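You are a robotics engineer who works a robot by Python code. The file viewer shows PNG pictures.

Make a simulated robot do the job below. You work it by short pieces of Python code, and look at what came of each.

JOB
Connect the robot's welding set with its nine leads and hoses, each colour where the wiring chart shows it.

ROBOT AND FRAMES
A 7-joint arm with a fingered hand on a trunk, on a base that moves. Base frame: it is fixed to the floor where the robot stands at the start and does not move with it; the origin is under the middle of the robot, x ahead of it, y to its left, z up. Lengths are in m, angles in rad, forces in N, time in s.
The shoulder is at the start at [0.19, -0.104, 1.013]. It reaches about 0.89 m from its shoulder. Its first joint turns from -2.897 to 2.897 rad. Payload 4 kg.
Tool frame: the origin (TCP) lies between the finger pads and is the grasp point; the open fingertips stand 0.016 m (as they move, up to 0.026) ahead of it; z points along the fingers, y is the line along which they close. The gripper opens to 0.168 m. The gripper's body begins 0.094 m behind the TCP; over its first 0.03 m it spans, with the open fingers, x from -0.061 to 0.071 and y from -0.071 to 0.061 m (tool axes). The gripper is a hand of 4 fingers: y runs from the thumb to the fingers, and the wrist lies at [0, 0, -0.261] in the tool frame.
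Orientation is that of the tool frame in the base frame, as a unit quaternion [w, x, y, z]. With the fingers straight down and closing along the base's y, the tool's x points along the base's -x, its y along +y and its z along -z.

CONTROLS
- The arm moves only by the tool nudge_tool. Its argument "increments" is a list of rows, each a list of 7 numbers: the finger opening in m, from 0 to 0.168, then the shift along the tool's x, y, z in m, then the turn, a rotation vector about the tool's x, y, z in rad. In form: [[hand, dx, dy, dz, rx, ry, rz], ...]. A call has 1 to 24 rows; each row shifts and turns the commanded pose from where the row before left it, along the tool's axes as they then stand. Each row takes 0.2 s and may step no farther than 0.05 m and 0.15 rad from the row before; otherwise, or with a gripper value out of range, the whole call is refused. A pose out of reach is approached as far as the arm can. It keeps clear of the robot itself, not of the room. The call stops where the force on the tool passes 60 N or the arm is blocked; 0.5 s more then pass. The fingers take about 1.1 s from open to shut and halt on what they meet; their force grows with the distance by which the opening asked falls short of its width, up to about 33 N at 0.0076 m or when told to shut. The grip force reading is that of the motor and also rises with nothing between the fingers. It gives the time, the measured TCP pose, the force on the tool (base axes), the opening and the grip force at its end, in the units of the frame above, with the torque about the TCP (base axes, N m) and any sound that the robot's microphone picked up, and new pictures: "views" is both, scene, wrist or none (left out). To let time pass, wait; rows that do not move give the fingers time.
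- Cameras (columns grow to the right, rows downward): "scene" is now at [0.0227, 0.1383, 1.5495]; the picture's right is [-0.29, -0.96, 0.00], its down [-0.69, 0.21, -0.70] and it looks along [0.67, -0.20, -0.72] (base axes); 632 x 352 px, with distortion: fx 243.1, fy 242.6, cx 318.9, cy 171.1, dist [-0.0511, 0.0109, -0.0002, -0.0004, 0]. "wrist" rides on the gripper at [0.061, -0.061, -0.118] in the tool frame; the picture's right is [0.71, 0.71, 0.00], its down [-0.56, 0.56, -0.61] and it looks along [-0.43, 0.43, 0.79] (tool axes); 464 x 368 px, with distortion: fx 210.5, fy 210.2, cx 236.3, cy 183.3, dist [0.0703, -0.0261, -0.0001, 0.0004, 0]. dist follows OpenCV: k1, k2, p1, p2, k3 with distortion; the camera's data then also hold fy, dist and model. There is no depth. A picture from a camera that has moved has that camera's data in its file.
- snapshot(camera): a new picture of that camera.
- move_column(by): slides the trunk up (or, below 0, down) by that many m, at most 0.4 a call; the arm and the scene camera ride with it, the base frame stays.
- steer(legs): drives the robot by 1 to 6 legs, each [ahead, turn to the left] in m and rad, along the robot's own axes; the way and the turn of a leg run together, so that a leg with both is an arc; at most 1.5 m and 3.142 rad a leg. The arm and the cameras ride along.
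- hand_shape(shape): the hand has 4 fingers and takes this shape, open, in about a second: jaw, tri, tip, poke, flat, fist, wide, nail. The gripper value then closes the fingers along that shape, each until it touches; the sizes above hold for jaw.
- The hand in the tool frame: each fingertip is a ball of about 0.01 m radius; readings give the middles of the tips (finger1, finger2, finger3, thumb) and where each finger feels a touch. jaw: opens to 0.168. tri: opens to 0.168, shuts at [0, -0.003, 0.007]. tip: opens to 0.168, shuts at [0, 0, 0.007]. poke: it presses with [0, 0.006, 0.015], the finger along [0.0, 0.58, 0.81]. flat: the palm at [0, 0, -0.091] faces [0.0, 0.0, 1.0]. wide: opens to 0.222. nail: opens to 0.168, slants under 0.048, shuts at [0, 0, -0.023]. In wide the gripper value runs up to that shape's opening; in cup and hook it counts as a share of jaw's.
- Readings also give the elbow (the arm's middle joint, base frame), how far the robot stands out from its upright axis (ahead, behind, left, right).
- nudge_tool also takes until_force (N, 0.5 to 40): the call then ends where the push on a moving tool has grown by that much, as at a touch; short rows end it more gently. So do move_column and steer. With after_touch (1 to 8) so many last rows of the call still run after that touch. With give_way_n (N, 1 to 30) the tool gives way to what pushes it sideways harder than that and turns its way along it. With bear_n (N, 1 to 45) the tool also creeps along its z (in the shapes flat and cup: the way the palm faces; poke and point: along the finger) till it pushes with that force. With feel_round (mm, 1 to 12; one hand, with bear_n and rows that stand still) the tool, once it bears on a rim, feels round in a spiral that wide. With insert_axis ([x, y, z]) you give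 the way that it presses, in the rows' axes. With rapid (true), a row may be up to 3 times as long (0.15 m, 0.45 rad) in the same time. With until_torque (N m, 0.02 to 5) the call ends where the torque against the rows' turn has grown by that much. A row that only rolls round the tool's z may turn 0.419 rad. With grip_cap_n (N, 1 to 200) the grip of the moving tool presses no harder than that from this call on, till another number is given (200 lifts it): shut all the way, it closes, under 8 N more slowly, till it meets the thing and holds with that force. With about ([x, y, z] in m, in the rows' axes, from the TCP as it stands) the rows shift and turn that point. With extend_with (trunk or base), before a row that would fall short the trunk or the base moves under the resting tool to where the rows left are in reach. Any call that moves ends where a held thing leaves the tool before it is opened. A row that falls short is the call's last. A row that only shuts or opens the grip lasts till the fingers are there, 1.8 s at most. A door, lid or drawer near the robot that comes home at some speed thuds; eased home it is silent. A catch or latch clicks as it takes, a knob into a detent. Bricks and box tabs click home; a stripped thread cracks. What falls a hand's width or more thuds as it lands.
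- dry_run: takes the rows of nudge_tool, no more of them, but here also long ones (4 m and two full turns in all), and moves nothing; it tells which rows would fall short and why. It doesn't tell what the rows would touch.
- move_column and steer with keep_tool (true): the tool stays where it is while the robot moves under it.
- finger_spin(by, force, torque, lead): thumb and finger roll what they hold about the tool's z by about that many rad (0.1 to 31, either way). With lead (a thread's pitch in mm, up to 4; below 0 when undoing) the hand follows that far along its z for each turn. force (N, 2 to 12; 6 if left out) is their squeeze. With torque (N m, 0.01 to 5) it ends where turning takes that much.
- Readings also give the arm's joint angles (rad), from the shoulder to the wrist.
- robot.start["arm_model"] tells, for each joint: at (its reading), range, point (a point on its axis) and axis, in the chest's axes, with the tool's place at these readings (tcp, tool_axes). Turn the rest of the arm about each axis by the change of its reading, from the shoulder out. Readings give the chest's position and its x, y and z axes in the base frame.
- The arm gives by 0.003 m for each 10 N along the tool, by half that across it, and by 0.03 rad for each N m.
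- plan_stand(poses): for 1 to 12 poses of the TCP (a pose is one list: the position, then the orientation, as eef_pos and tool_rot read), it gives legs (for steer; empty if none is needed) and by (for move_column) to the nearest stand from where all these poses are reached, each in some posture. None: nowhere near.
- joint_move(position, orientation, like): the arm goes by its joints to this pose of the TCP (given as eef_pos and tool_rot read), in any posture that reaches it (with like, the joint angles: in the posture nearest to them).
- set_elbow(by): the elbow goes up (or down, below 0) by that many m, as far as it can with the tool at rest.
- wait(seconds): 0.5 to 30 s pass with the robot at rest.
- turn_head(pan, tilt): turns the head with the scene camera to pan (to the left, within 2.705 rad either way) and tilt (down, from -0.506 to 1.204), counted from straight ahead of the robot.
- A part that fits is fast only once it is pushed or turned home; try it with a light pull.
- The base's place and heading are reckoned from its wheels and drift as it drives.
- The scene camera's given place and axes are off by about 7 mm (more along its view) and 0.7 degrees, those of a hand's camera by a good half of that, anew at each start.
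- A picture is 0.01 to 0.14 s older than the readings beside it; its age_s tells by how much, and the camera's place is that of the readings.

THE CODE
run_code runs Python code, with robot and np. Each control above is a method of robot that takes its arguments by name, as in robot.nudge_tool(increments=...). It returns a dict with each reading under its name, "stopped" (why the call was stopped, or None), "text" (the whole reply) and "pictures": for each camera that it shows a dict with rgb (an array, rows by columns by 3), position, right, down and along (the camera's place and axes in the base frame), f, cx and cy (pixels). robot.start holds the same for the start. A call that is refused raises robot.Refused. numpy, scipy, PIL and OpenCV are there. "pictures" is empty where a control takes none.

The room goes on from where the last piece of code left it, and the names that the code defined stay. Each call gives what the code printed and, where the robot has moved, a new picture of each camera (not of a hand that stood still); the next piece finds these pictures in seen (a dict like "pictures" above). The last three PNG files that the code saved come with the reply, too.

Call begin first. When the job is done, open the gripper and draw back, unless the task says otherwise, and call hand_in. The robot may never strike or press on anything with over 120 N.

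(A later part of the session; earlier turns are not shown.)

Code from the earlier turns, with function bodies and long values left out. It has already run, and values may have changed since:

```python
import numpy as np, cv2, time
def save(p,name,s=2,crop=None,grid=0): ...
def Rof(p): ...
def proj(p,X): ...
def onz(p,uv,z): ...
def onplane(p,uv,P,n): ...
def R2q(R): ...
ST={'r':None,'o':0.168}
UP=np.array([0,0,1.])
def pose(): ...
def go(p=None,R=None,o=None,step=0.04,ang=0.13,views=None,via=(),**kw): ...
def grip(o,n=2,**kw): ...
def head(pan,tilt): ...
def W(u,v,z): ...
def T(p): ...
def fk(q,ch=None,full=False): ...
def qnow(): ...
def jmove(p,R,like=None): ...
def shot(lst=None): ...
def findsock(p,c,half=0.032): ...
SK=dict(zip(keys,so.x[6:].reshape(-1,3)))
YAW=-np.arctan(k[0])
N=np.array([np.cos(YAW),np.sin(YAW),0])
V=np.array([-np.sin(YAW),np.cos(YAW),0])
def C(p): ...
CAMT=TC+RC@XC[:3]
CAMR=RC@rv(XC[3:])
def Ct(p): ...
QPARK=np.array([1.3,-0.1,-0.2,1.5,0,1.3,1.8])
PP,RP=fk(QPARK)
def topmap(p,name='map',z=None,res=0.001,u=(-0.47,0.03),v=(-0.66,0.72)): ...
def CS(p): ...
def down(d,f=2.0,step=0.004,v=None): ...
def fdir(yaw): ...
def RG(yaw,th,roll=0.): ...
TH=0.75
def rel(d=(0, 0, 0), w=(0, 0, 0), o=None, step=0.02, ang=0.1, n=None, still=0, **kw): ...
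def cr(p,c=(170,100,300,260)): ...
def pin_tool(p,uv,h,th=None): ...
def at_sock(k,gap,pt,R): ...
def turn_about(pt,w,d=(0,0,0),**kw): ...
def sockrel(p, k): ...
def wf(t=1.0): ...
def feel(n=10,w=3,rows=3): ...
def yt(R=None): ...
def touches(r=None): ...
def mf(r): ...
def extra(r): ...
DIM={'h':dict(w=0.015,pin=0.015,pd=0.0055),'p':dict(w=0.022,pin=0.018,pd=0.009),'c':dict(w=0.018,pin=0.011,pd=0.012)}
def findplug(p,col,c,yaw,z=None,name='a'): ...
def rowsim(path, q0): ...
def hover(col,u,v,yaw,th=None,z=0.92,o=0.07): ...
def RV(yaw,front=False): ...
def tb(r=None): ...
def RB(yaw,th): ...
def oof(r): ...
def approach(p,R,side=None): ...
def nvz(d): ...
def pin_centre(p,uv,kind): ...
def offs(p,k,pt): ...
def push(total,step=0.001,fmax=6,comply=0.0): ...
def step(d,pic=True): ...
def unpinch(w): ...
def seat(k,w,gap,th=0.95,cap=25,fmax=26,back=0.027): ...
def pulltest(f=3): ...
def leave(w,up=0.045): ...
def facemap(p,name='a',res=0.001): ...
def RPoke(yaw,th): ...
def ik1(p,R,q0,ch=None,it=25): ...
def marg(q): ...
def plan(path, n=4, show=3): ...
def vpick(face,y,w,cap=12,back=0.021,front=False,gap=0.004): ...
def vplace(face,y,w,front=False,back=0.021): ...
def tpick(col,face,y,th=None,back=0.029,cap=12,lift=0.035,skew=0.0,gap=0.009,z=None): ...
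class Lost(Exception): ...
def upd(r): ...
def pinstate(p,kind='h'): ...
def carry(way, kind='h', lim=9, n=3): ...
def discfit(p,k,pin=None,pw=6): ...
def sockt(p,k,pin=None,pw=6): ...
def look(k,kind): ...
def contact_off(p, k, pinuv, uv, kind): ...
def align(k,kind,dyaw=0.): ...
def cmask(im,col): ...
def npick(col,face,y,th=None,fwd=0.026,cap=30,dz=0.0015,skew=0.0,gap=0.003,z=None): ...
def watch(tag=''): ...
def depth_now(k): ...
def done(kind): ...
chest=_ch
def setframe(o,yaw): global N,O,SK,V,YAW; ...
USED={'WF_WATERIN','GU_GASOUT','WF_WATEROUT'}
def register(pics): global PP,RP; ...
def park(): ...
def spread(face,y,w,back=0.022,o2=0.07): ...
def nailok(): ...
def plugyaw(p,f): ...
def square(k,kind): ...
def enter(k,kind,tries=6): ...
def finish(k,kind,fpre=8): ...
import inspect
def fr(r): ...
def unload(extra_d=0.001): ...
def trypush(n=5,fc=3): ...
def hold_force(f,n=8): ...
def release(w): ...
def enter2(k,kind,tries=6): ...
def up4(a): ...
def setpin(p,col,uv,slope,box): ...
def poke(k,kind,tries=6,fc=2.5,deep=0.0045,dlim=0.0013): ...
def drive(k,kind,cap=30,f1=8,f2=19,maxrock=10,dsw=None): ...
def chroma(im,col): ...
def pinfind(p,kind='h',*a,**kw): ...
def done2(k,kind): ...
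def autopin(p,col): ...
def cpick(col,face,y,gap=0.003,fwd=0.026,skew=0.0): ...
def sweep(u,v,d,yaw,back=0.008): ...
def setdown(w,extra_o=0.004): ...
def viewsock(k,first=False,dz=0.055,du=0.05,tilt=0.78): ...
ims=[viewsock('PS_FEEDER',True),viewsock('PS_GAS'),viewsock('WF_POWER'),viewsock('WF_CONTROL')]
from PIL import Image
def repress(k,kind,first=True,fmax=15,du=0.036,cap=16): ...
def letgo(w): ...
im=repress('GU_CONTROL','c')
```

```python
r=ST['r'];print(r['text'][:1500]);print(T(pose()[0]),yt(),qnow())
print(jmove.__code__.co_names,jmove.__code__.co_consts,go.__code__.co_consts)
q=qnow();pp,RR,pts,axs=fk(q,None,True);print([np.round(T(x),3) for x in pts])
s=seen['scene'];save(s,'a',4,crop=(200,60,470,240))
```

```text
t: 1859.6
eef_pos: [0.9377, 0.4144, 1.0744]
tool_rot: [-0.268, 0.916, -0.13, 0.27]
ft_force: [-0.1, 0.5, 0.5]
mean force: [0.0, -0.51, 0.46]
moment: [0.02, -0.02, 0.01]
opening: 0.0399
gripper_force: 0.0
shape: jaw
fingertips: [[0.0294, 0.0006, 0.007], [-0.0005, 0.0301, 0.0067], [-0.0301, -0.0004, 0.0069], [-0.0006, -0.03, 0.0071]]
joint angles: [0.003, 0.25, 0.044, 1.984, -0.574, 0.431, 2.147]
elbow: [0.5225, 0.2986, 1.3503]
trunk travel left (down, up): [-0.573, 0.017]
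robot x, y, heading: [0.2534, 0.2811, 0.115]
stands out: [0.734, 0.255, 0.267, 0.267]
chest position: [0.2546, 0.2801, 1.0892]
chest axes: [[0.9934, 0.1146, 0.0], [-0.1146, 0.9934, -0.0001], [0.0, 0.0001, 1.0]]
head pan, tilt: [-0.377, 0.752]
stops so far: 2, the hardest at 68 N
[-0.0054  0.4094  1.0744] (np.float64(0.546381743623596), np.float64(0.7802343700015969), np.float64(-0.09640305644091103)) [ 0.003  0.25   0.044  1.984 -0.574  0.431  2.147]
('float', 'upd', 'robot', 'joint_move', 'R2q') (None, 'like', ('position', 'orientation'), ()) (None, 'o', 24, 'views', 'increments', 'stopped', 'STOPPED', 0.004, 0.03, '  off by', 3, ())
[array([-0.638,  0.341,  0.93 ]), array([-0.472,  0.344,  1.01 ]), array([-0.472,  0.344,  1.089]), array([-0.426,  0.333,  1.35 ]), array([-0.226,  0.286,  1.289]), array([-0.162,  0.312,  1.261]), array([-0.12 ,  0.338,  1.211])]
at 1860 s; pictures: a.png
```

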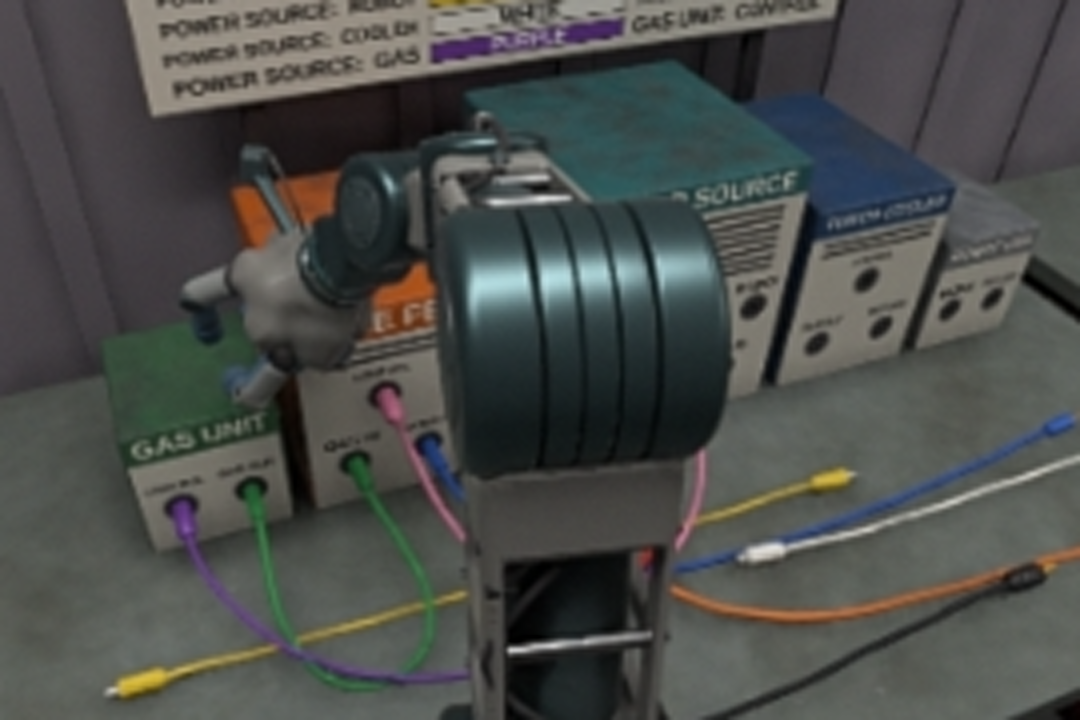

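```python
class Bump(Exception): pass
_upd0=globals().get('_upd0',upd)
def upd(r):
    r=_upd0(r);s_=r.get('stopped') or ''
    if 'passed its limit' in s_ or 'blocked' in s_: raise Bump(s_)
    return r
def jpath(q0,q1,n=20):
    return np.array([T(fk(np.array(q0)+(np.array(q1)-q0)*t,None,True)[0]) for t in np.linspace(0,1,n)])
def jmove(p,R,like=None,check=True):
    if like is not None and check:
        tp=jpath(qnow(),np.array(like));bad=[x for x in tp if (x[0]>-0.10 and x[2]<1.22) or x[2]<0.95]
        print('  jpath umax',round(tp[:,0].max(),3),'zmin',round(tp[:,2].min(),3))
        if bad and np.abs(qnow()-np.array(like)).max()>0.6: raise Bump('joint path too near the boxes or table')
    kw={} if like is None else dict(like=[float(x) for x in like])
    r=upd(robot.joint_move(position=[float(x) for x in p],orientation=[float(x) for x in R2q(R)],**kw))
    if r['stopped'] or np.linalg.norm(np.array(r['eef_pos'])-p)>0.02: raise Bump('joint move fell short: '+str(r['stopped']))
    return r
print(jpath([-1.6,1.63,0.24,1.89,-0.02,0.21,2.34],[1.4,-0.86,0.2,1.68,-0.44,0.5,2.18],7))
rel(UP*0.09+V*0.01,step=0.01,until_force=6);tb()
rel(-N*0.20,step=0.02,until_force=8);tb()
print(T(pose()[0]),QPARK,T(PP));print(jpath(qnow(),QPARK,7))
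```

```text
[[-0.0999  0.5085  1.0325]
 [-0.0183  0.4683  1.0436]
 [ 0.0436  0.391   1.0554]
 [ 0.0701  0.2895  1.0678]
 [ 0.0538  0.1828  1.0806]
 [-0.0027  0.091   1.0935]
 [-0.0879  0.0308  1.1063]]
  T [-0.0036  0.4016  1.076 ] F [-1.1099  1.009   0.2   ] o 0.0405 gf 0.2 r [0.0294, 0.0288, 0.0301, 0.03] touch [None, [0.0075, 0.0319, 0.0079], None, None] [] stopped in row 2: the force on the tool changed by as much a
  T [-0.2039  0.4026  1.0747] F [0.109  0.0901 0.4   ] o 0.0405 gf 0.1 r [0.0294, 0.0299, 0.0301, 0.03] touch [None, None, None, None] [] 
[-0.2039  0.4026  1.0747] [ 1.3 -0.1 -0.2  1.5  0.   1.3  1.8] [-0.4587 -0.1771  1.246 ]
[[-0.2035  0.4017  1.0753]
 [-0.1832  0.2769  1.0754]
 [-0.1903  0.1502  1.0919]
 [-0.2246  0.0333  1.1214]
 [-0.2828 -0.0637  1.1592]
 [-0.3587 -0.1336  1.2007]
 [-0.4442 -0.1726  1.2418]]
at 1870 s; pictures: scene, wrist
```

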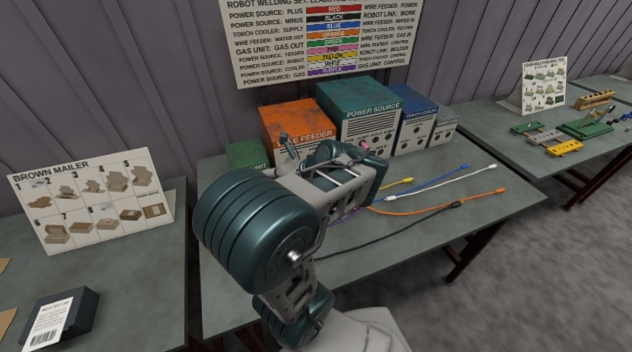

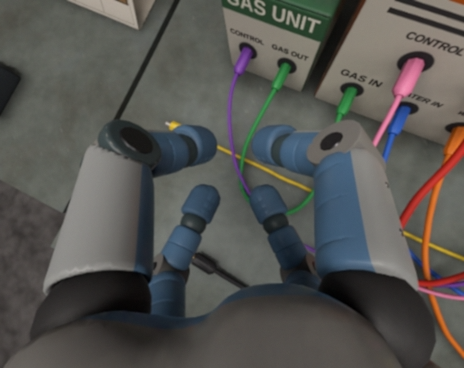

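```python
go(W(-0.27,0.35,1.15),step=0.03)
s=park()
pc=CS(s)
for k_ in SK:
    f_=findsock(pc,SK[k_],0.022)
    print(k_,k_ in USED,None if not f_ else np.round(nvz(onplane(pc,f_[0],SK[k_],N)-SK[k_])[1:]*1000,1))
facemap(pc)
```

```text
off by [ 0.0144  0.014  -0.0178] 0.002
  jpath umax -0.195 zmin 1.127
GU_CONTROL True None
GU_GASOUT True None
WF_CONTROL True None
WF_POWER True None
WF_GASIN True None
WF_WATERIN True None
WF_WATEROUT True None
PS_GAS True None
PS_FEEDER True None
PS_COOLER False [-0.8 -0.2]
PS_ROBOT False [-0.4  0.2]
PS_PLUS True None
PS_MINUS False [-0.3 -0.2]
TC_CONTROL False [ 1.5 -0.1]
TC_SUPPLY False [ 0.7 -0.2]
TC_RETURN False [ 0.6 -0. ]
RL_WORK False [ 0.1 -0.1]
RL_WELDER False [-0.3  1. ]
at 1877 s; pictures: scene, wrist, map.png, a.png
```

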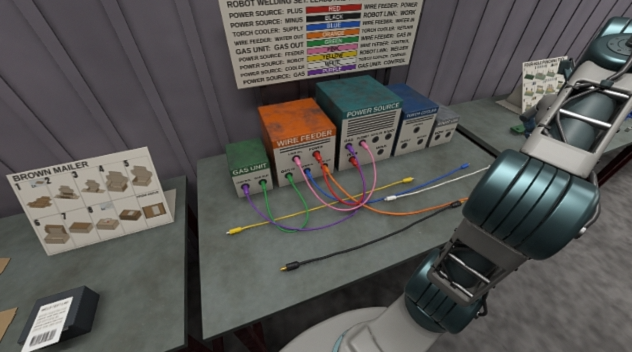

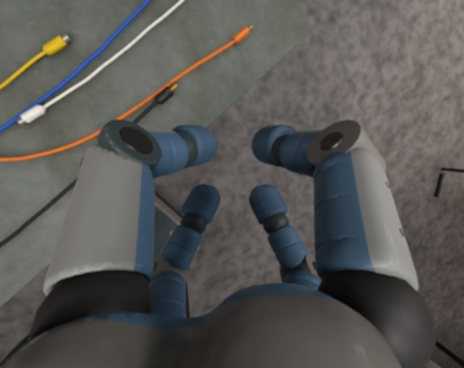

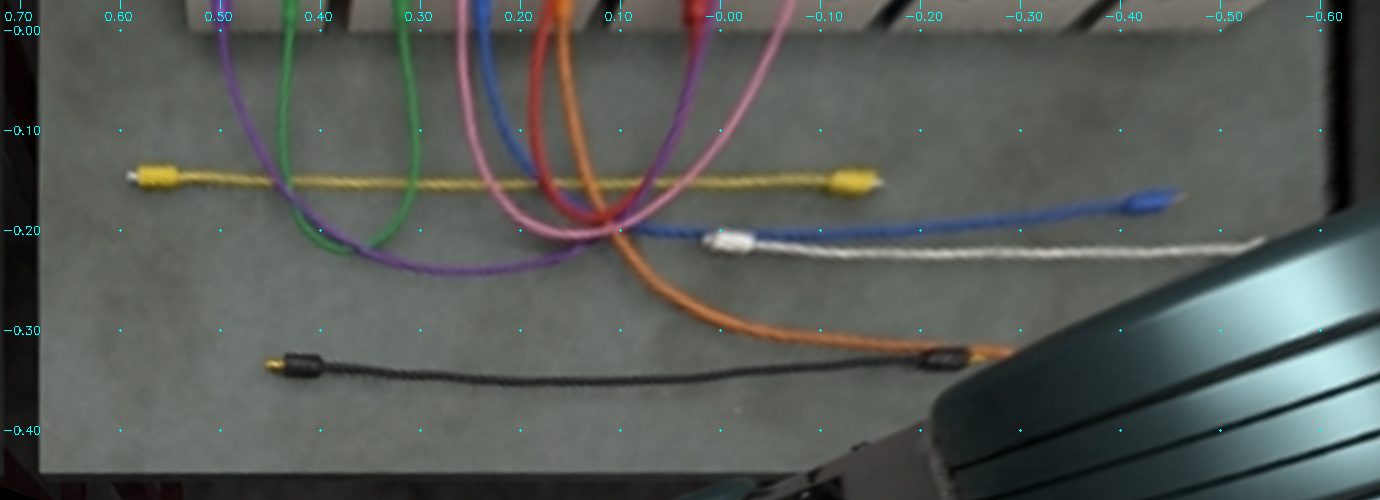

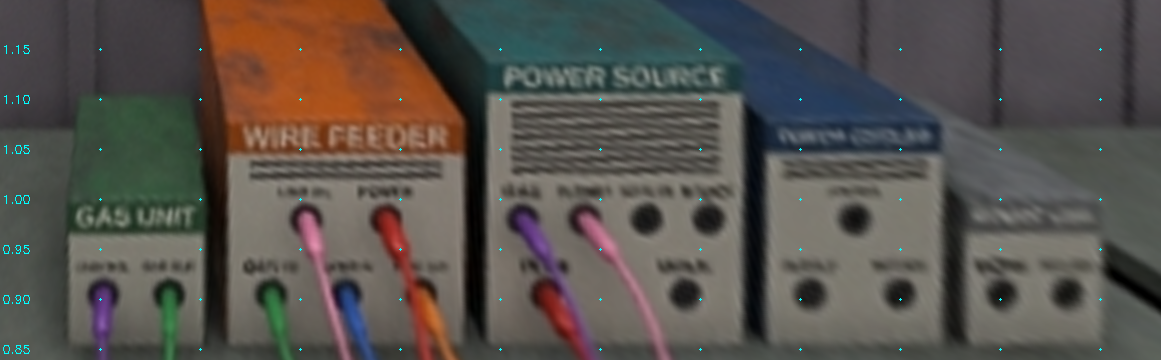

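```python
def approach(P,R,path=None,minm=0.1,prefer=None):
    # reach the free pose (P,R) in a posture that suits the later path; big posture changes are made far from the boxes
    o=plan([(P,R)]+(path or []),show=0);q=qnow()
    good=[x for x in o if x[0]>=min(0.25,o[0][0]-0.03)]
    if o[0][0]<minm: raise Bump('no posture: %.2f'%o[0][0])
    x=min(good,key=lambda x:np.abs(x[1]-q).max()) if prefer is None else min(good,key=lambda x:abs(x[1][0]-prefer))
    print('  posture',round(x[0],2),np.round(x[1],2),np.round(x[2],2))
    return jmove(P,R,x[1])
k='PS_FEEDER';R=RG(0,0.8);P=SK[k]-N*0.036+UP*0.0165
approach(P+UP*0.11-N*0.10,R,[(P,R)])
im=repress(k,'c',first=False);Image.fromarray(im).save('a.png')
```

```text
posture 0.57 [ 0.8   0.21 -0.05  1.99 -0.77  0.53  1.99] [ 0.8  -0.07  0.35  1.89 -0.5   0.21  1.93]
  jpath umax -0.136 zmin 1.107
  lateral -0.001 17
  T [-0.0358  0.0163  0.9995] F [-0.0194 -0.0986 -0.34  ] o 0.0405 gf 0.1 r [0.0294, 0.0299, 0.0301, 0.03] touch [None, None, None, None] [] 
  T [-0.0364  0.0156  1.0023] F [-2.0101  0.2002  0.26  ] o 0.0058 gf 4.7 r [0.0093, 0.017, 0.0158, 0.0103] touch [None, [-0.0047, 0.0157, 0.015], [-0.0153, 0.0053, 0.0149], None] [] 
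    [-0.0377  0.0166  0.9986] [-4.9 -0.1  0.6] o 0.0059 11.9 [] 
    [-0.0377  0.0165  0.9991] [-8.2  0.1  0.1] o 0.0043 7.4 [] 
    [-0.0362  0.0147  1.0001] [-9.3  0.8  0.1] o 0.0055 16.5 [] 
    [-0.0364  0.015   1.0018] [-9.1  0.7  1.5] o 0.0048 4.5 [] 
    [-0.0363  0.015   1.0018] [-10.    0.4   2.1] o 0.0048 4.7 [] 
    [-0.035   0.0155  1.0005] [-10.3   0.1   1.6] o 0.0046 5.4 [] 
    [-0.0349  0.0155  1.0005] [-11.4   0.6   2.5] o 0.0046 5.6 [] 
    [-0.0334  0.0154  1.0018] [-12.6   0.7   2.8] o 0.0047 5.3 [] 
    [-0.0299  0.0163  1.003 ] [-10.7   0.2   2.3] o 0.0052 8.6 [] 
    [-0.0299  0.0163  1.0029] [-9.5  0.6  3.5] o 0.0063 16.0 [] 
    [-0.0298  0.0163  1.0029] [-11.6   0.7   1.9] o 0.0063 15.6 [] 
    [-0.0291  0.015   1.0017] [-13.1   0.9   1.4] o 0.0063 16.3 [] 
    [-0.027   0.0149  1.0034] [-12.7   0.    0.7] o 0.0063 15.9 [] 
    [-0.0269  0.0153  1.0046] [-13.4  -0.1   2.3] o 0.0063 15.5 [] 
  soft [-1.7 -1.7  1.8] 2.7
  rel [ 0.9 -1.1  1.9] 0.0
  rel [-0.3 -0.1 -0. ]
  rel [-0.1 -0.3  0.5]
  T [-0.0477  0.0176  1.038 ] F [-0.1184 -0.1897  1.    ] o 0.0456 gf 0.0 r [0.0323, 0.0323, 0.0327, 0.0334] touch [None, None, None, None] []
at 1918 s; pictures: scene, wrist, a.png
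```

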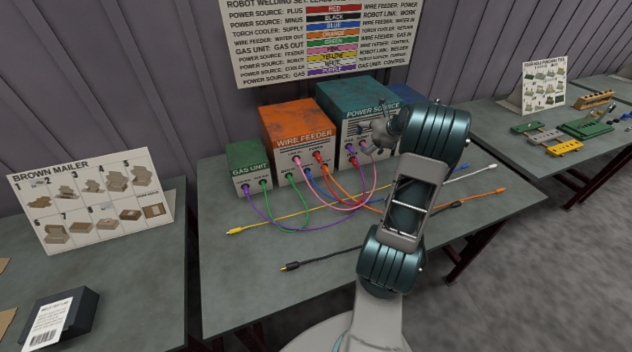

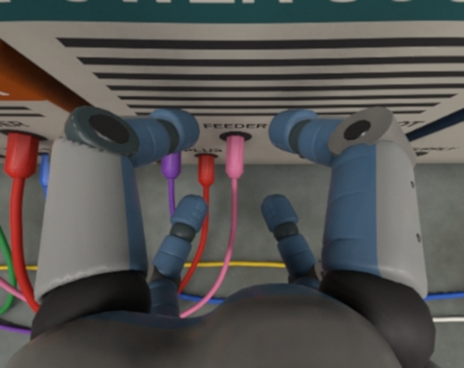

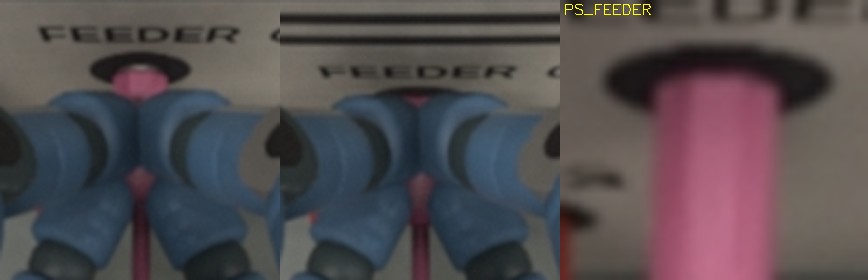

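```python
go(pose()[0]+UP*0.08-N*0.14,step=0.04)
y=1.52;face=W(-0.210,0.004,0.859)
g=face-fdir(y)*0.02;g[2]=0.94
path=[(g,RV(y)),(g-UP*0.07,RV(y)),(W(-0.29,0.1,0.92),RV(1.7)),(W(-0.30,0.35,0.92),RV(1.57)),(W(-0.30,0.62,0.87),RV(1.57))]
o=plan([(g+UP*0.12-N*0.06,RV(y))]+path,show=4);print(qnow())
```

```text
plan 0.11 [ 1.2  -0.59  0.16  1.6  -0.    1.38 -2.89] [ 1.2  -2.18  0.96  1.02  0.    1.17 -1.35]
  plan 0.02 [ 1.   -0.31  0.11  1.67 -0.    1.36 -2.98] [ 1.   -2.02  0.82  1.26  0.    1.06 -1.32]
  plan 0.01 [ 1.4  -0.86  0.25  1.49 -0.    1.4  -2.83] [ 1.4  -2.34  1.12  0.71  0.    1.31 -1.39]
  plan -0.07 [ 0.8  -0.01  0.09  1.69 -0.    1.36 -3.07] [ 0.8  -1.84  0.7   1.47  0.    0.96 -1.29]
[ 0.873  0.29  -0.162  2.077 -0.897  0.606  1.981]
at 1920 s; pictures: scene, wrist
```

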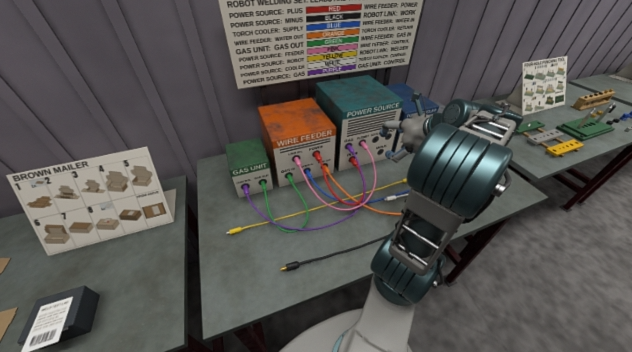

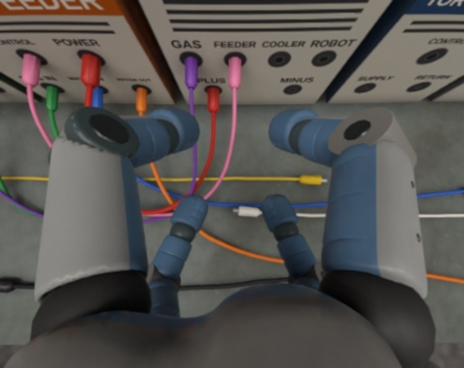

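```python
Rv=lambda yy: RV(yy,True)
path=[(g,Rv(y)),(g-UP*0.07,Rv(y)),(W(-0.29,0.1,0.92),Rv(1.7)),(W(-0.30,0.35,0.92),Rv(1.57)),(W(-0.30,0.62,0.87),Rv(1.57))]
approach(g+UP*0.12-N*0.06,Rv(y),path)
go(g,o=0.07);rel(still=2)
p=shot();save(p,'b',2)
fy=findplug(p,'white',face-fdir(y)*0.02,y,z=0.859);print(fy and (T(fy[0]),fy[1]))
```

```text
posture 0.17 [ 1.2  -0.59  0.16  1.6  -0.    1.38  0.25] [ 1.2  -2.18  0.96  1.02  0.    1.17  1.79]
  jpath umax -0.189 zmin 1.058
plug [-0.2125  0.009   0.859 ] yaw 1.493 len 0.0425 w 0.0178
(array([-0.2125,  0.009 ,  0.859 ]), np.float64(1.4934373194828872))
at 1924 s; pictures: scene, wrist, b.png, a.png
```

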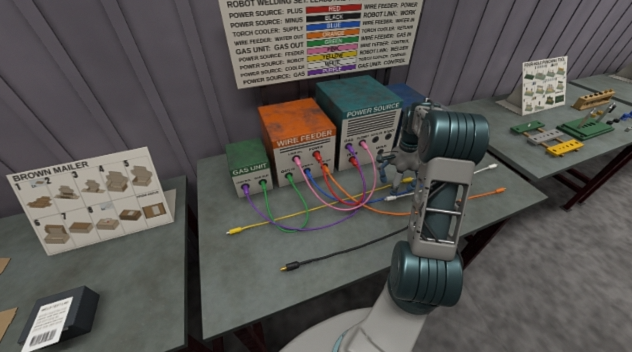

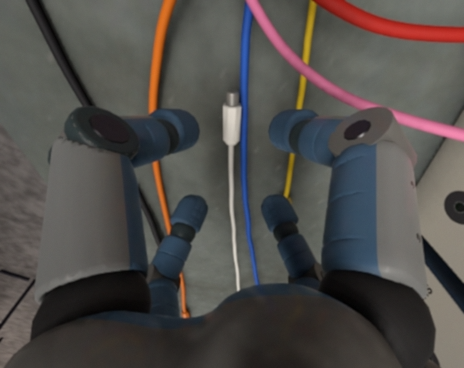

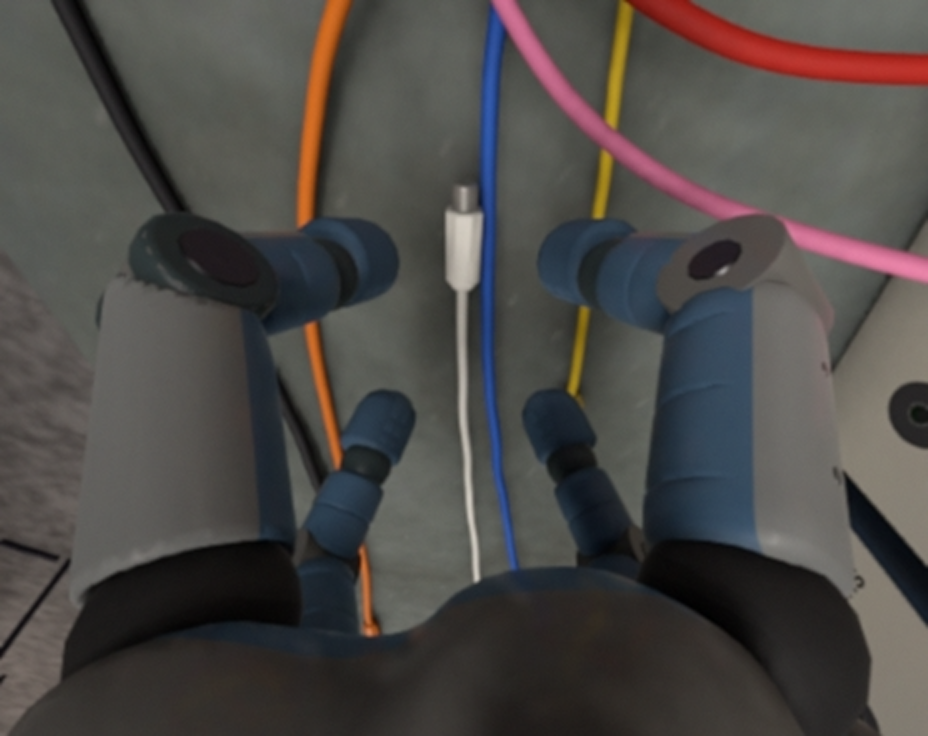

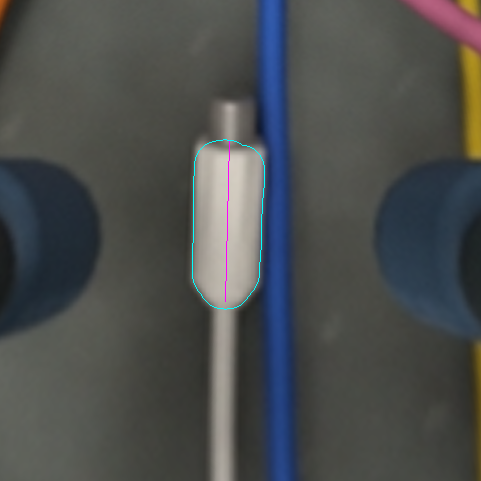

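```python
def slide(face,y,d,R,back=0.018,r0=0.016):
    g=face-fdir(y)*back;g[2]=0
    go(g+UP*0.91,R,o=oof(r0));go(g+UP*0.894,step=0.008,until_force=3)
    down(0.018,1.5,0.0015);tb()
    r=rel(d,step=0.004,until_force=6,still=1);tb()
    rel(UP*0.055,step=0.015);rel(o=0.07,still=3)
face,y=fy;ST['guard']=False
slide(face,y,-N*0.040+V*0.002,Rv(y))
p=shot();fy=findplug(p,'white',face-N*0.04-fdir(y)*0.02,y,z=0.859);print(fy and (T(fy[0]),fy[1]))
```

```text
T [-0.2116 -0.0105  0.8806] F [-0.2462 -0.4789 -0.6   ] o 0.0143 gf 0.1 r [0.0159, 0.0163, 0.016, 0.0171] touch [None, None, None, None] [] stopped in row 12: the force on the tool changed by as much 
  T [-0.2527 -0.0068  0.8799] F [ 0.2422 -0.6256  0.    ] o 0.0133 gf 0.1 r [0.0159, 0.0154, 0.016, 0.016] touch [None, [-0.0055, 0.0153, 0.0159], None, None] [] 
plug [-0.2533  0.0139  0.859 ] yaw 1.608 len 0.0439 w 0.0181
(array([-0.2533,  0.0139,  0.859 ]), np.float64(1.6084617252409292))
at 1935 s; pictures: scene, wrist, a.png
```

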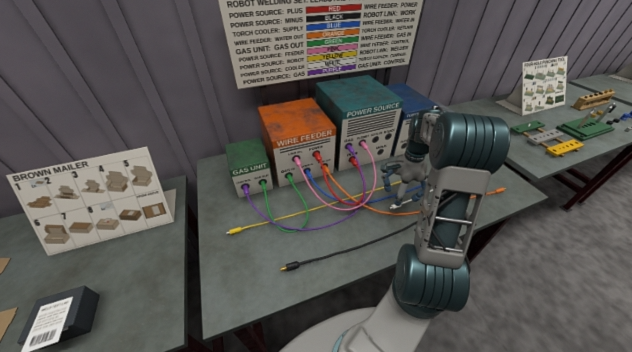

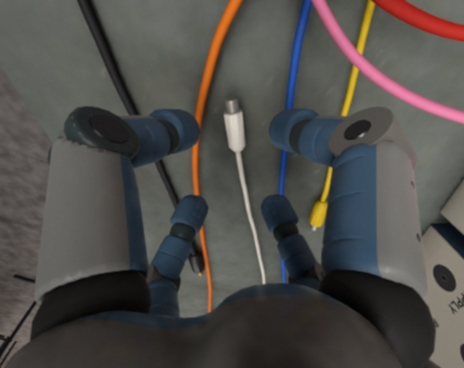

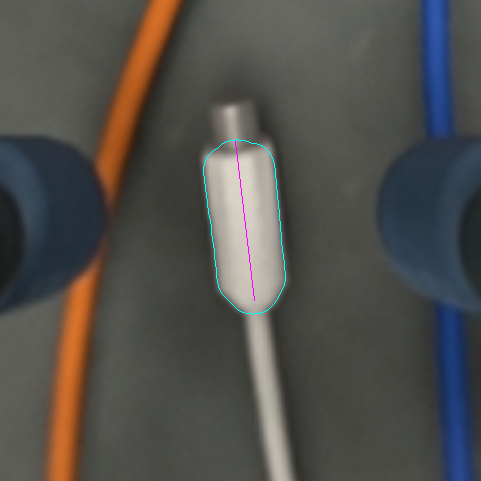

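```python
face,y=fy;ST['guard']=True
vpick(face,y,0.018,cap=13,back=0.022,front=True,gap=0.002)
for P_,yy in [(W(-0.27,0.03,0.95),1.62),(W(-0.31,0.2,0.98),1.65),(W(-0.315,0.42,1.0),1.6)]:
    r=go(P_,Rv(yy),step=0.02,until_force=4);tb()
    if r['stopped']: break
s=head(-0.35,0.85);topmap(CS(s))
```

```text
T [-0.2525 -0.0081  0.8677] F [0.526  0.2516 0.5   ] o 0.0335 gf 0.2 r [0.0266, 0.0257, 0.0254, 0.0269] touch [[0.0281, 0.0, 0.0182], [0.0018, 0.0274, 0.0172], None, None] [] stopped in row 9: the force on the tool changed by as much a
  T [-0.2527 -0.0082  0.8673] F [0.2057 0.0509 0.95  ] o 0.024 gf 9.2 r [0.0168, 0.0205, 0.0186, 0.0172] touch [[0.0136, -0.0019, 0.0037], [-0.0026, 0.0137, 0.0066], [-0.0131, 0.0018, 0.0053], [0.0032, -0.0135, 0.0038]] [] 
  T [-0.2539 -0.0072  0.8995] F [ 0.1184  0.1897 -0.9   ] o 0.0246 gf 9.5 r [0.017, 0.0205, 0.0186, 0.0181] touch [[0.0136, -0.0033, 0.0053], [-0.0017, 0.0143, 0.0065], [-0.013, 0.0024, 0.006], [0.0031, -0.015, 0.0045]] [] 
  T [-0.2691  0.0289  0.9478] F [ 0.6875 -0.1655 -0.9   ] o 0.0253 gf 9.3 r [0.017, 0.0205, 0.0193, 0.0181] touch [[0.0151, -0.0036, 0.004], [-0.0018, 0.013, 0.0045], [-0.0129, 0.0022, 0.0054], [0.0032, -0.0153, 0.0052]] [] 
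  T [-0.3128  0.2021  0.9799] F [-0.1332  0.7157 -1.4   ] o 0.0238 gf 8.9 r [0.017, 0.0194, 0.0193, 0.0181] touch [[0.0149, -0.0022, 0.0051], [-0.0023, 0.0126, 0.0059], [-0.0117, 0.0004, 0.0055], [0.0031, -0.0147, 0.0045]] [] 
  off by [ 0.004  -0.0024  0.0001] 0.004
  T [-0.3113  0.4172  1.0001] F [ 0.3888 -0.1372 -0.8   ] o 0.026 gf 8.6 r [0.017, 0.0194, 0.0193, 0.0181] touch [[0.0157, -0.003, 0.0053], [-0.0003, 0.0126, 0.0049], [-0.012, 0.0009, 0.0052], [0.0024, -0.0151, 0.0052]] []
at 1963 s; pictures: scene, wrist, map.png
```

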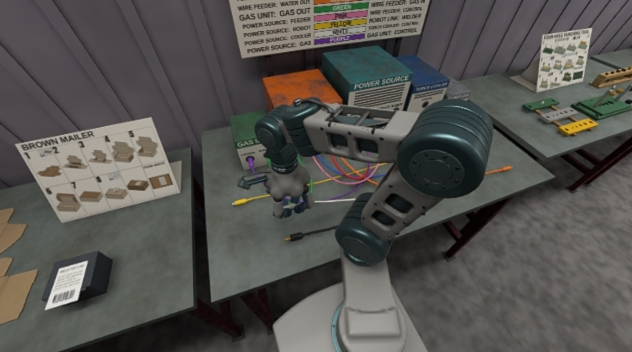

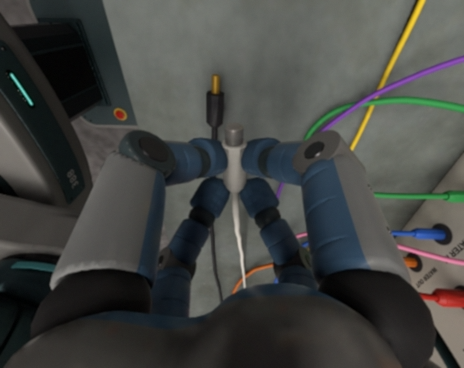

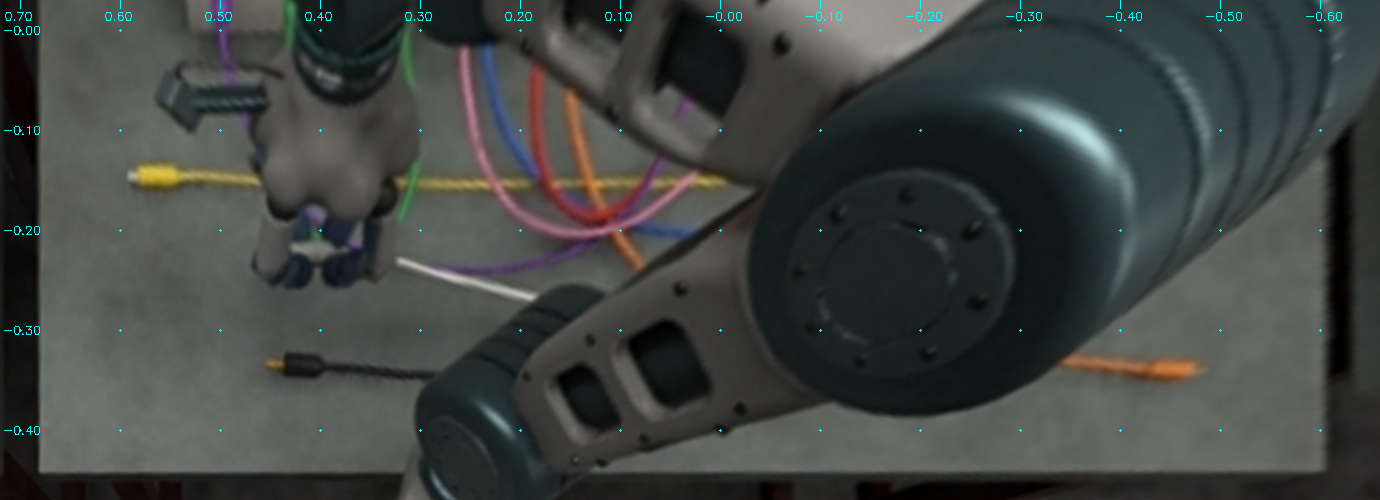

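```python
for P_,yy in [(W(-0.315,0.55,1.03),1.57),(W(-0.31,0.625,1.0),1.57),(W(-0.305,0.635,0.92),1.57)]:
    r=go(P_,Rv(yy),step=0.02,until_force=3);tb()
    if r['stopped']: break
p=shot();save(p,'a',2)
s=head(-0.35,0.85);topmap(CS(s))
```

```text
T [-0.3173  0.551   1.0283] F [ 0.2987 -0.0283 -1.4   ] o 0.0252 gf 9.0 r [0.017, 0.0194, 0.0178, 0.0186] touch [[0.0156, -0.0024, 0.0052], [-0.0006, 0.0119, 0.0052], [-0.0122, 0.001, 0.0048], [0.0024, -0.0151, 0.0049]] [] 
  T [-0.3096  0.625   1.0006] F [-0.5637 -0.6498  0.    ] o 0.0253 gf 8.8 r [0.017, 0.0194, 0.0178, 0.0186] touch [[0.0148, -0.0028, 0.0051], [-0.0009, 0.0119, 0.0051], [-0.0123, 0.0017, 0.0053], [0.0034, -0.0143, 0.0055]] [] 
  T [-0.3058  0.6344  0.9205] F [-0.2085 -0.0807  0.2   ] o 0.025 gf 8.9 r [0.017, 0.0194, 0.0178, 0.0186] touch [[0.0154, -0.0033, 0.0051], [-0.002, 0.012, 0.0051], [-0.0114, 0.0005, 0.0049], [0.0035, -0.0153, 0.0049]] []
at 1978 s; pictures: scene, wrist, a.png, map.png
```

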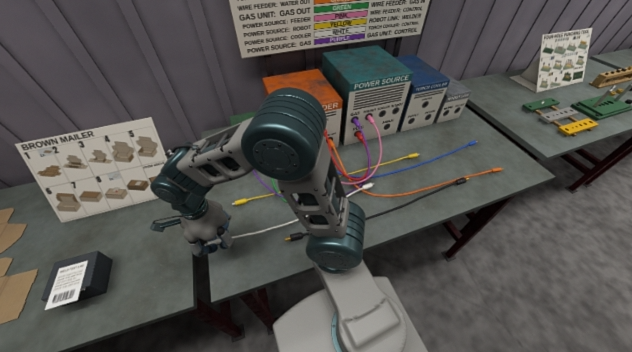

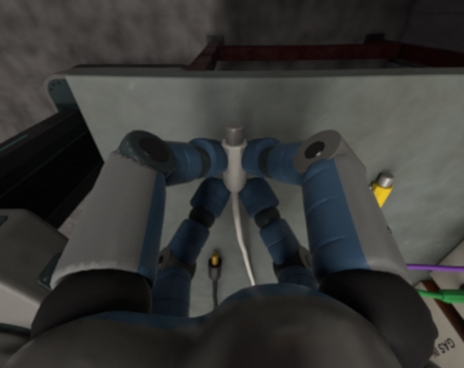

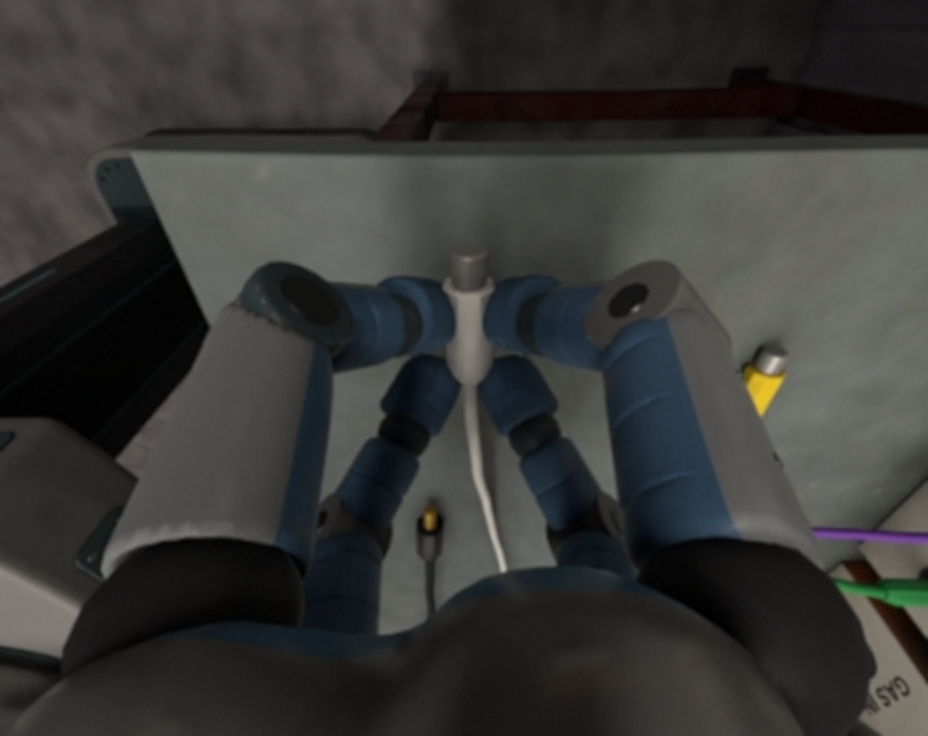

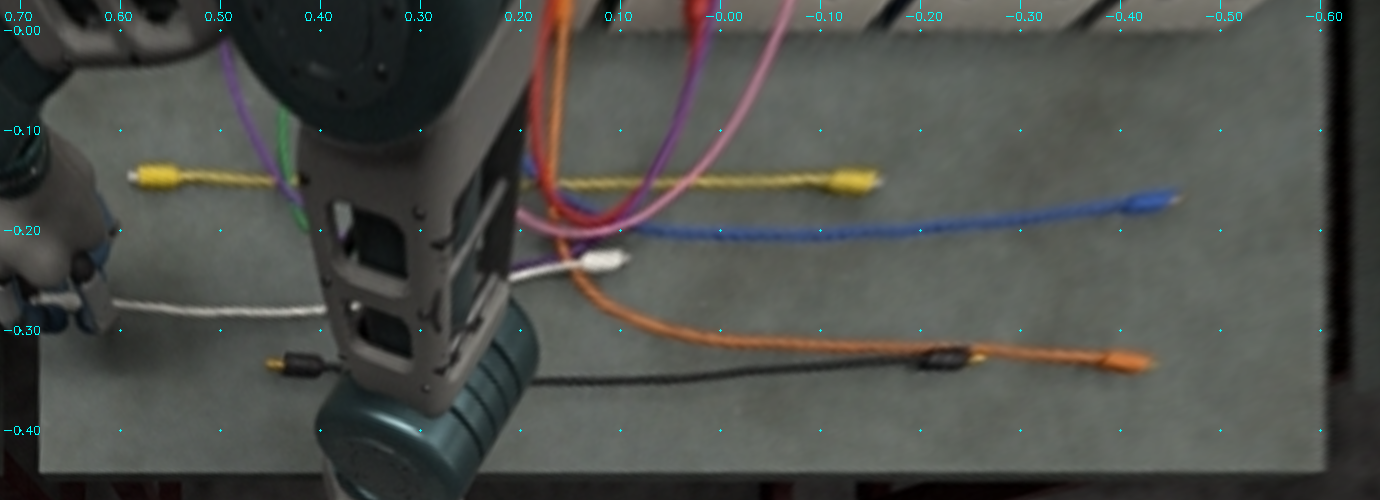

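```python
way=[(W(-0.33,0.58,1.08),Rv(1.6)),(W(-0.36,0.51,1.22),Rv(1.7)),(W(-0.37,0.50,1.30),Rv(1.75))]
o=plan([pose()]+way,show=3);print(qnow())
for P_,R_ in way:
    r=go(P_,R_,step=0.02,until_force=3);tb()
    if r['stopped']: break
s=head(-0.35,0.85);save(s,'a',3,crop=(190,90,470,290))
```

```text
plan -0.24 [-1.2   0.76  0.12  2.17  0.    0.85  1.24] [-1.2   1.22 -0.1   0.99  0.    2.25  0.61]
  plan -0.24 [ 0.2  -1.27  0.3   1.92  0.    0.91  1.87] [ 0.2  -1.24 -0.09  0.98  0.    2.25  1.67]
  plan -0.25 [-0.   -1.03  0.21  2.06  0.    0.87  1.83] [-0.   -0.97 -0.2   1.09  0.    2.25  1.59]
[-0.066 -0.944  0.182  2.093  0.003  0.866  1.815]
  T [-0.3264  0.5798  1.08  ] F [-0.5597  0.4547  1.    ] o 0.0251 gf 9.2 r [0.017, 0.0179, 0.0178, 0.0186] touch [[0.0147, -0.0025, 0.005], [-0.0004, 0.0114, 0.0049], [-0.0105, 0.0013, 0.005], [0.0029, -0.0146, 0.005]] [] 
  T [-0.3632  0.5118  1.2194] F [-0.8247 -0.2233  0.    ] o 0.024 gf 8.9 r [0.017, 0.0179, 0.0178, 0.0186] touch [[0.0149, -0.0027, 0.0052], [-0.0003, 0.012, 0.0055], [-0.0112, 0.0009, 0.0052], [0.0033, -0.0146, 0.0044]] [] 
  off by [ 0.0037  0.0082 -0.0527] 0.029
  T [-0.3656  0.5078  1.2473] F [-0.5543 -0.5502 -0.1   ] o 0.0246 gf 9.3 r [0.017, 0.0179, 0.0178, 0.0186] touch [[0.0152, -0.0034, 0.0054], [-0.0011, 0.0113, 0.0046], [-0.0111, 0.0006, 0.0054], [0.0033, -0.0147, 0.005]] []
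at 1995 s; pictures: scene, wrist, a.png
```

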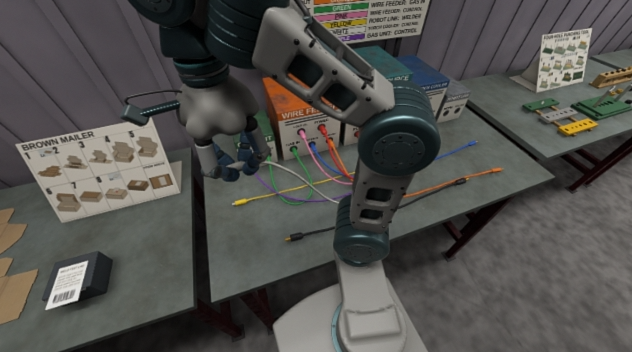

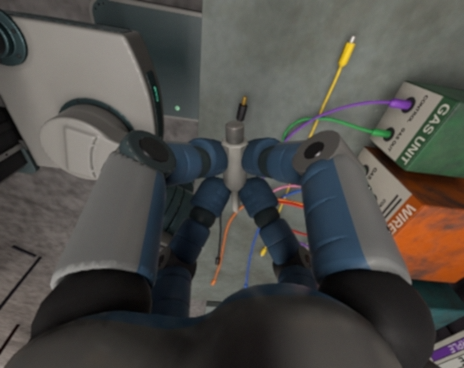

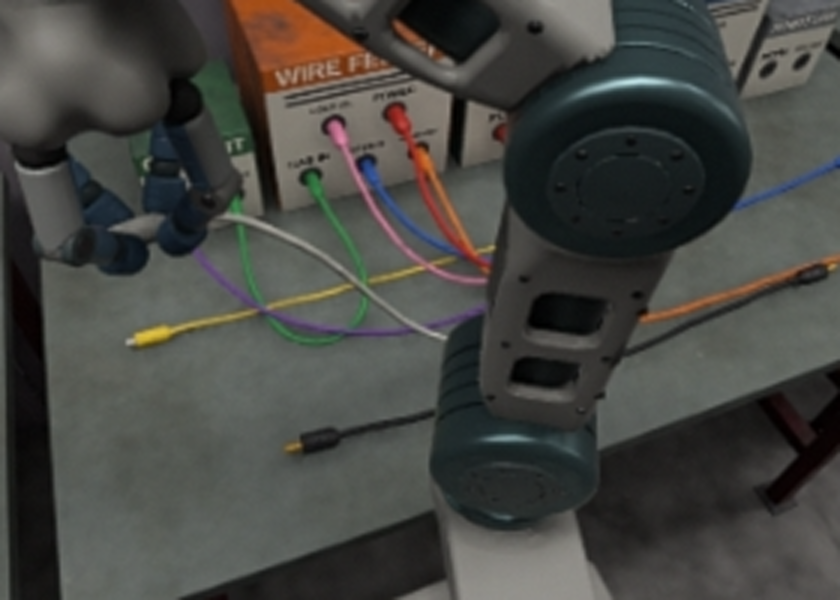

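```python
for P_,R_ in [(W(-0.35,0.56,1.15),Rv(1.65)),(W(-0.325,0.62,1.03),Rv(1.6)),(W(-0.305,0.628,0.92),Rv(1.57))]:
    r=go(P_,R_,step=0.02,until_force=3);tb()
setdown(0.018)
go(W(-0.30,0.55,1.1),step=0.03)
print(jpath(qnow(),QPARK,7))
s=park()
```

```text
T [-0.349   0.5589  1.1503] F [-1.2041  0.0135 -0.7   ] o 0.0246 gf 9.2 r [0.017, 0.0179, 0.0178, 0.0186] touch [[0.015, -0.0039, 0.0044], [-0.0016, 0.0108, 0.0051], [-0.0107, 0.0006, 0.0047], [0.0032, -0.0155, 0.0051]] [] 
  T [-0.3253  0.621   1.0297] F [-0.1238  0.8153 -0.7   ] o 0.0257 gf 8.6 r [0.017, 0.0179, 0.0178, 0.0179] touch [[0.0148, -0.0031, 0.0045], [-0.001, 0.0118, 0.0049], [-0.0111, 0.0006, 0.0048], [0.0025, -0.0151, 0.0042]] [] 
  T [-0.3052  0.6279  0.9194] F [ 0.3081  0.0713 -0.9   ] o 0.0246 gf 9.1 r [0.017, 0.0179, 0.0178, 0.0181] touch [[0.0154, -0.0023, 0.0049], [-0.001, 0.0109, 0.0052], [-0.0111, 0.002, 0.0051], [0.0022, -0.0139, 0.0057]] [] 
  T [-0.3043  0.6279  0.8654] F [-0.6256 -0.2422  1.3   ] o 0.024 gf 11.3 r [0.0174, 0.0179, 0.0178, 0.0168] touch [[0.0148, -0.0028, 0.0052], [-0.0012, 0.0121, 0.0057], [-0.0113, 0.0009, 0.006], [0.0029, -0.0137, 0.0055]] [] stopped in row 12: the force on the tool changed by as much 
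[[-0.3016  0.547   1.0981]
 [-0.2212  0.4531  1.1179]
 [-0.1733  0.3283  1.1395]
 [-0.1693  0.1856  1.163 ]
 [-0.2151  0.0423  1.1881]
 [-0.3097 -0.0828  1.2147]
 [-0.4443 -0.1724  1.2427]]
  jpath umax -0.169 zmin 1.129
at 2025 s; pictures: scene, wrist, map.png
```

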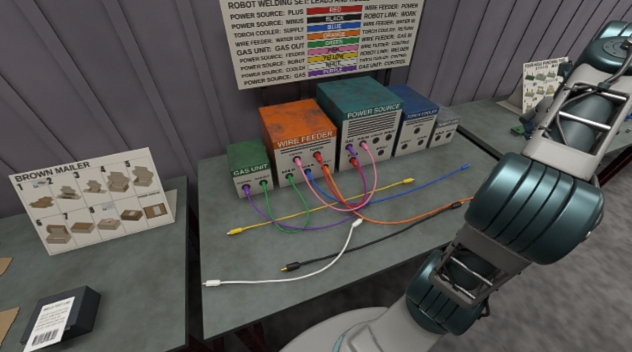

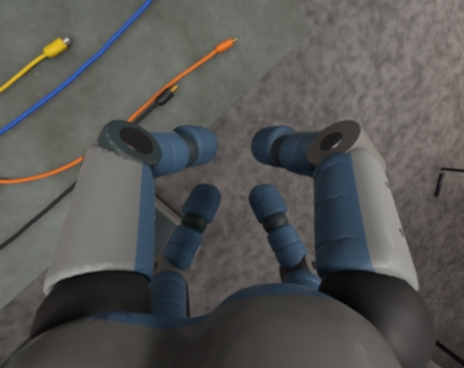

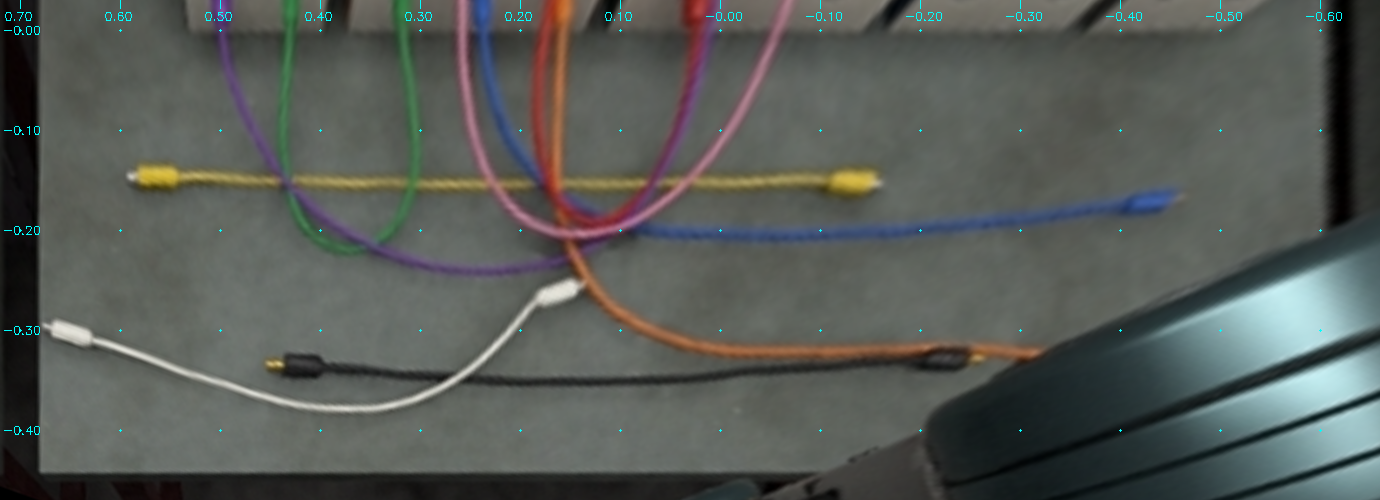

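```python
def adapt(path):
    # best margin per pose, in any posture
    return [round(max([x[0] for x in plan([q_],show=0)]+[-1]),2) for q_ in path]
cb=T(chest()[0]);print(cb)
for vb in [0.08,0.02,-0.04,-0.10]:
    sh=V*(cb[1]-vb)
    def Tp(u,v,yaw): return (W(u,v,0.879)-fdir(yaw)*0.026+sh,RG(yaw,TH))
    def Sp(k,t=0.9): return (SK[k]-N*0.025+UP*0.018+sh,RG(0,t))
    print(vb,'blue',adapt([Tp(-0.168,-0.445,-1.42),Sp('TC_SUPPLY')]),'orange',adapt([Tp(-0.335,-0.43,-1.65),Sp('TC_RETURN')]),'RL',adapt([Sp('RL_WORK',0.98),Sp('RL_WELDER',0.8)]),
      'left',adapt([Tp(-0.34,0.2,1.57),Tp(-0.38,0.0,1.57),Tp(-0.3,-0.05,1.57),Sp('PS_MINUS',0.98),Sp('PS_COOLER',0.8)]),'pull',adapt([(W(-0.3,-0.8,1.0)+sh,RG(-1.6,TH)),(W(-0.11,-0.38,0.867)+sh,RV(-1.5))]))
```

```text
[-0.6985  0.34    1.0932]
0.08 blue [np.float64(0.39), np.float64(0.89)] orange [np.float64(0.31), np.float64(1.0)] RL [np.float64(0.85), np.float64(0.36)] left [np.float64(0.38), np.float64(0.56), np.float64(0.72), np.float64(0.67), np.float64(0.77)] pull [-1, np.float64(0.71)]
0.02 blue [np.float64(0.42), np.float64(0.78)] orange [np.float64(0.34), np.float64(0.93)] RL [np.float64(0.94), np.float64(0.89)] left [np.float64(0.48), np.float64(0.42), np.float64(0.64), np.float64(0.63), np.float64(0.7)] pull [-1, np.float64(0.92)]
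-0.04 blue [np.float64(0.33), np.float64(0.73)] orange [np.float64(0.44), np.float64(0.84)] RL [np.float64(1.01), np.float64(0.99)] left [np.float64(0.47), np.float64(0.31), np.float64(0.6), np.float64(0.61), np.float64(0.69)] pull [np.float64(0.52), np.float64(1.03)]
-0.1 blue [np.float64(0.28), np.float64(0.69)] orange [np.float64(0.45), np.float64(0.78)] RL [np.float64(0.91), np.float64(0.99)] left [np.float64(0.48), np.float64(0.23), np.float64(0.53), np.float64(0.63), np.float64(0.75)] pull [np.float64(0.56), np.float64(1.05)]
at 2025 s; pictures: none, as the robot has not moved
```

```python
s1=head(-2.5,0.85);s2=head(2.6,0.85)
Image.fromarray(np.hstack([s1['rgb'],s2['rgb']])).save('a.png')
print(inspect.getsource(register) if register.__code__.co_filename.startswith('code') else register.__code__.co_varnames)
print(ST['r']['robot x, y, heading'],YAW,ST['r']['stands out'])
```

```text
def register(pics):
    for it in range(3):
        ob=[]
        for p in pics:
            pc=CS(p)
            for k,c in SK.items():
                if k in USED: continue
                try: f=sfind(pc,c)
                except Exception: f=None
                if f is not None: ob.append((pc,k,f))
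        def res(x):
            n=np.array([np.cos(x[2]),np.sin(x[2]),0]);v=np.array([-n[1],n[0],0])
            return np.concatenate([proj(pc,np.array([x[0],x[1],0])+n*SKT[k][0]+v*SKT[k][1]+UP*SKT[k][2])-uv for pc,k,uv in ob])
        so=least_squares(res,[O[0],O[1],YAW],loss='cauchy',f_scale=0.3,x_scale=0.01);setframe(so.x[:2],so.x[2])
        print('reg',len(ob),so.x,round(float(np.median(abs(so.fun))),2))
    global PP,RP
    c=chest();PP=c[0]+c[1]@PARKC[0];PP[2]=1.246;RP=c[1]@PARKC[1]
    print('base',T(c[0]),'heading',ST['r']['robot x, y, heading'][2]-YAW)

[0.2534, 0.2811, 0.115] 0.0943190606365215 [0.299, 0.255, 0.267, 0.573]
at 2032 s; pictures: scene, wrist, a.png
```

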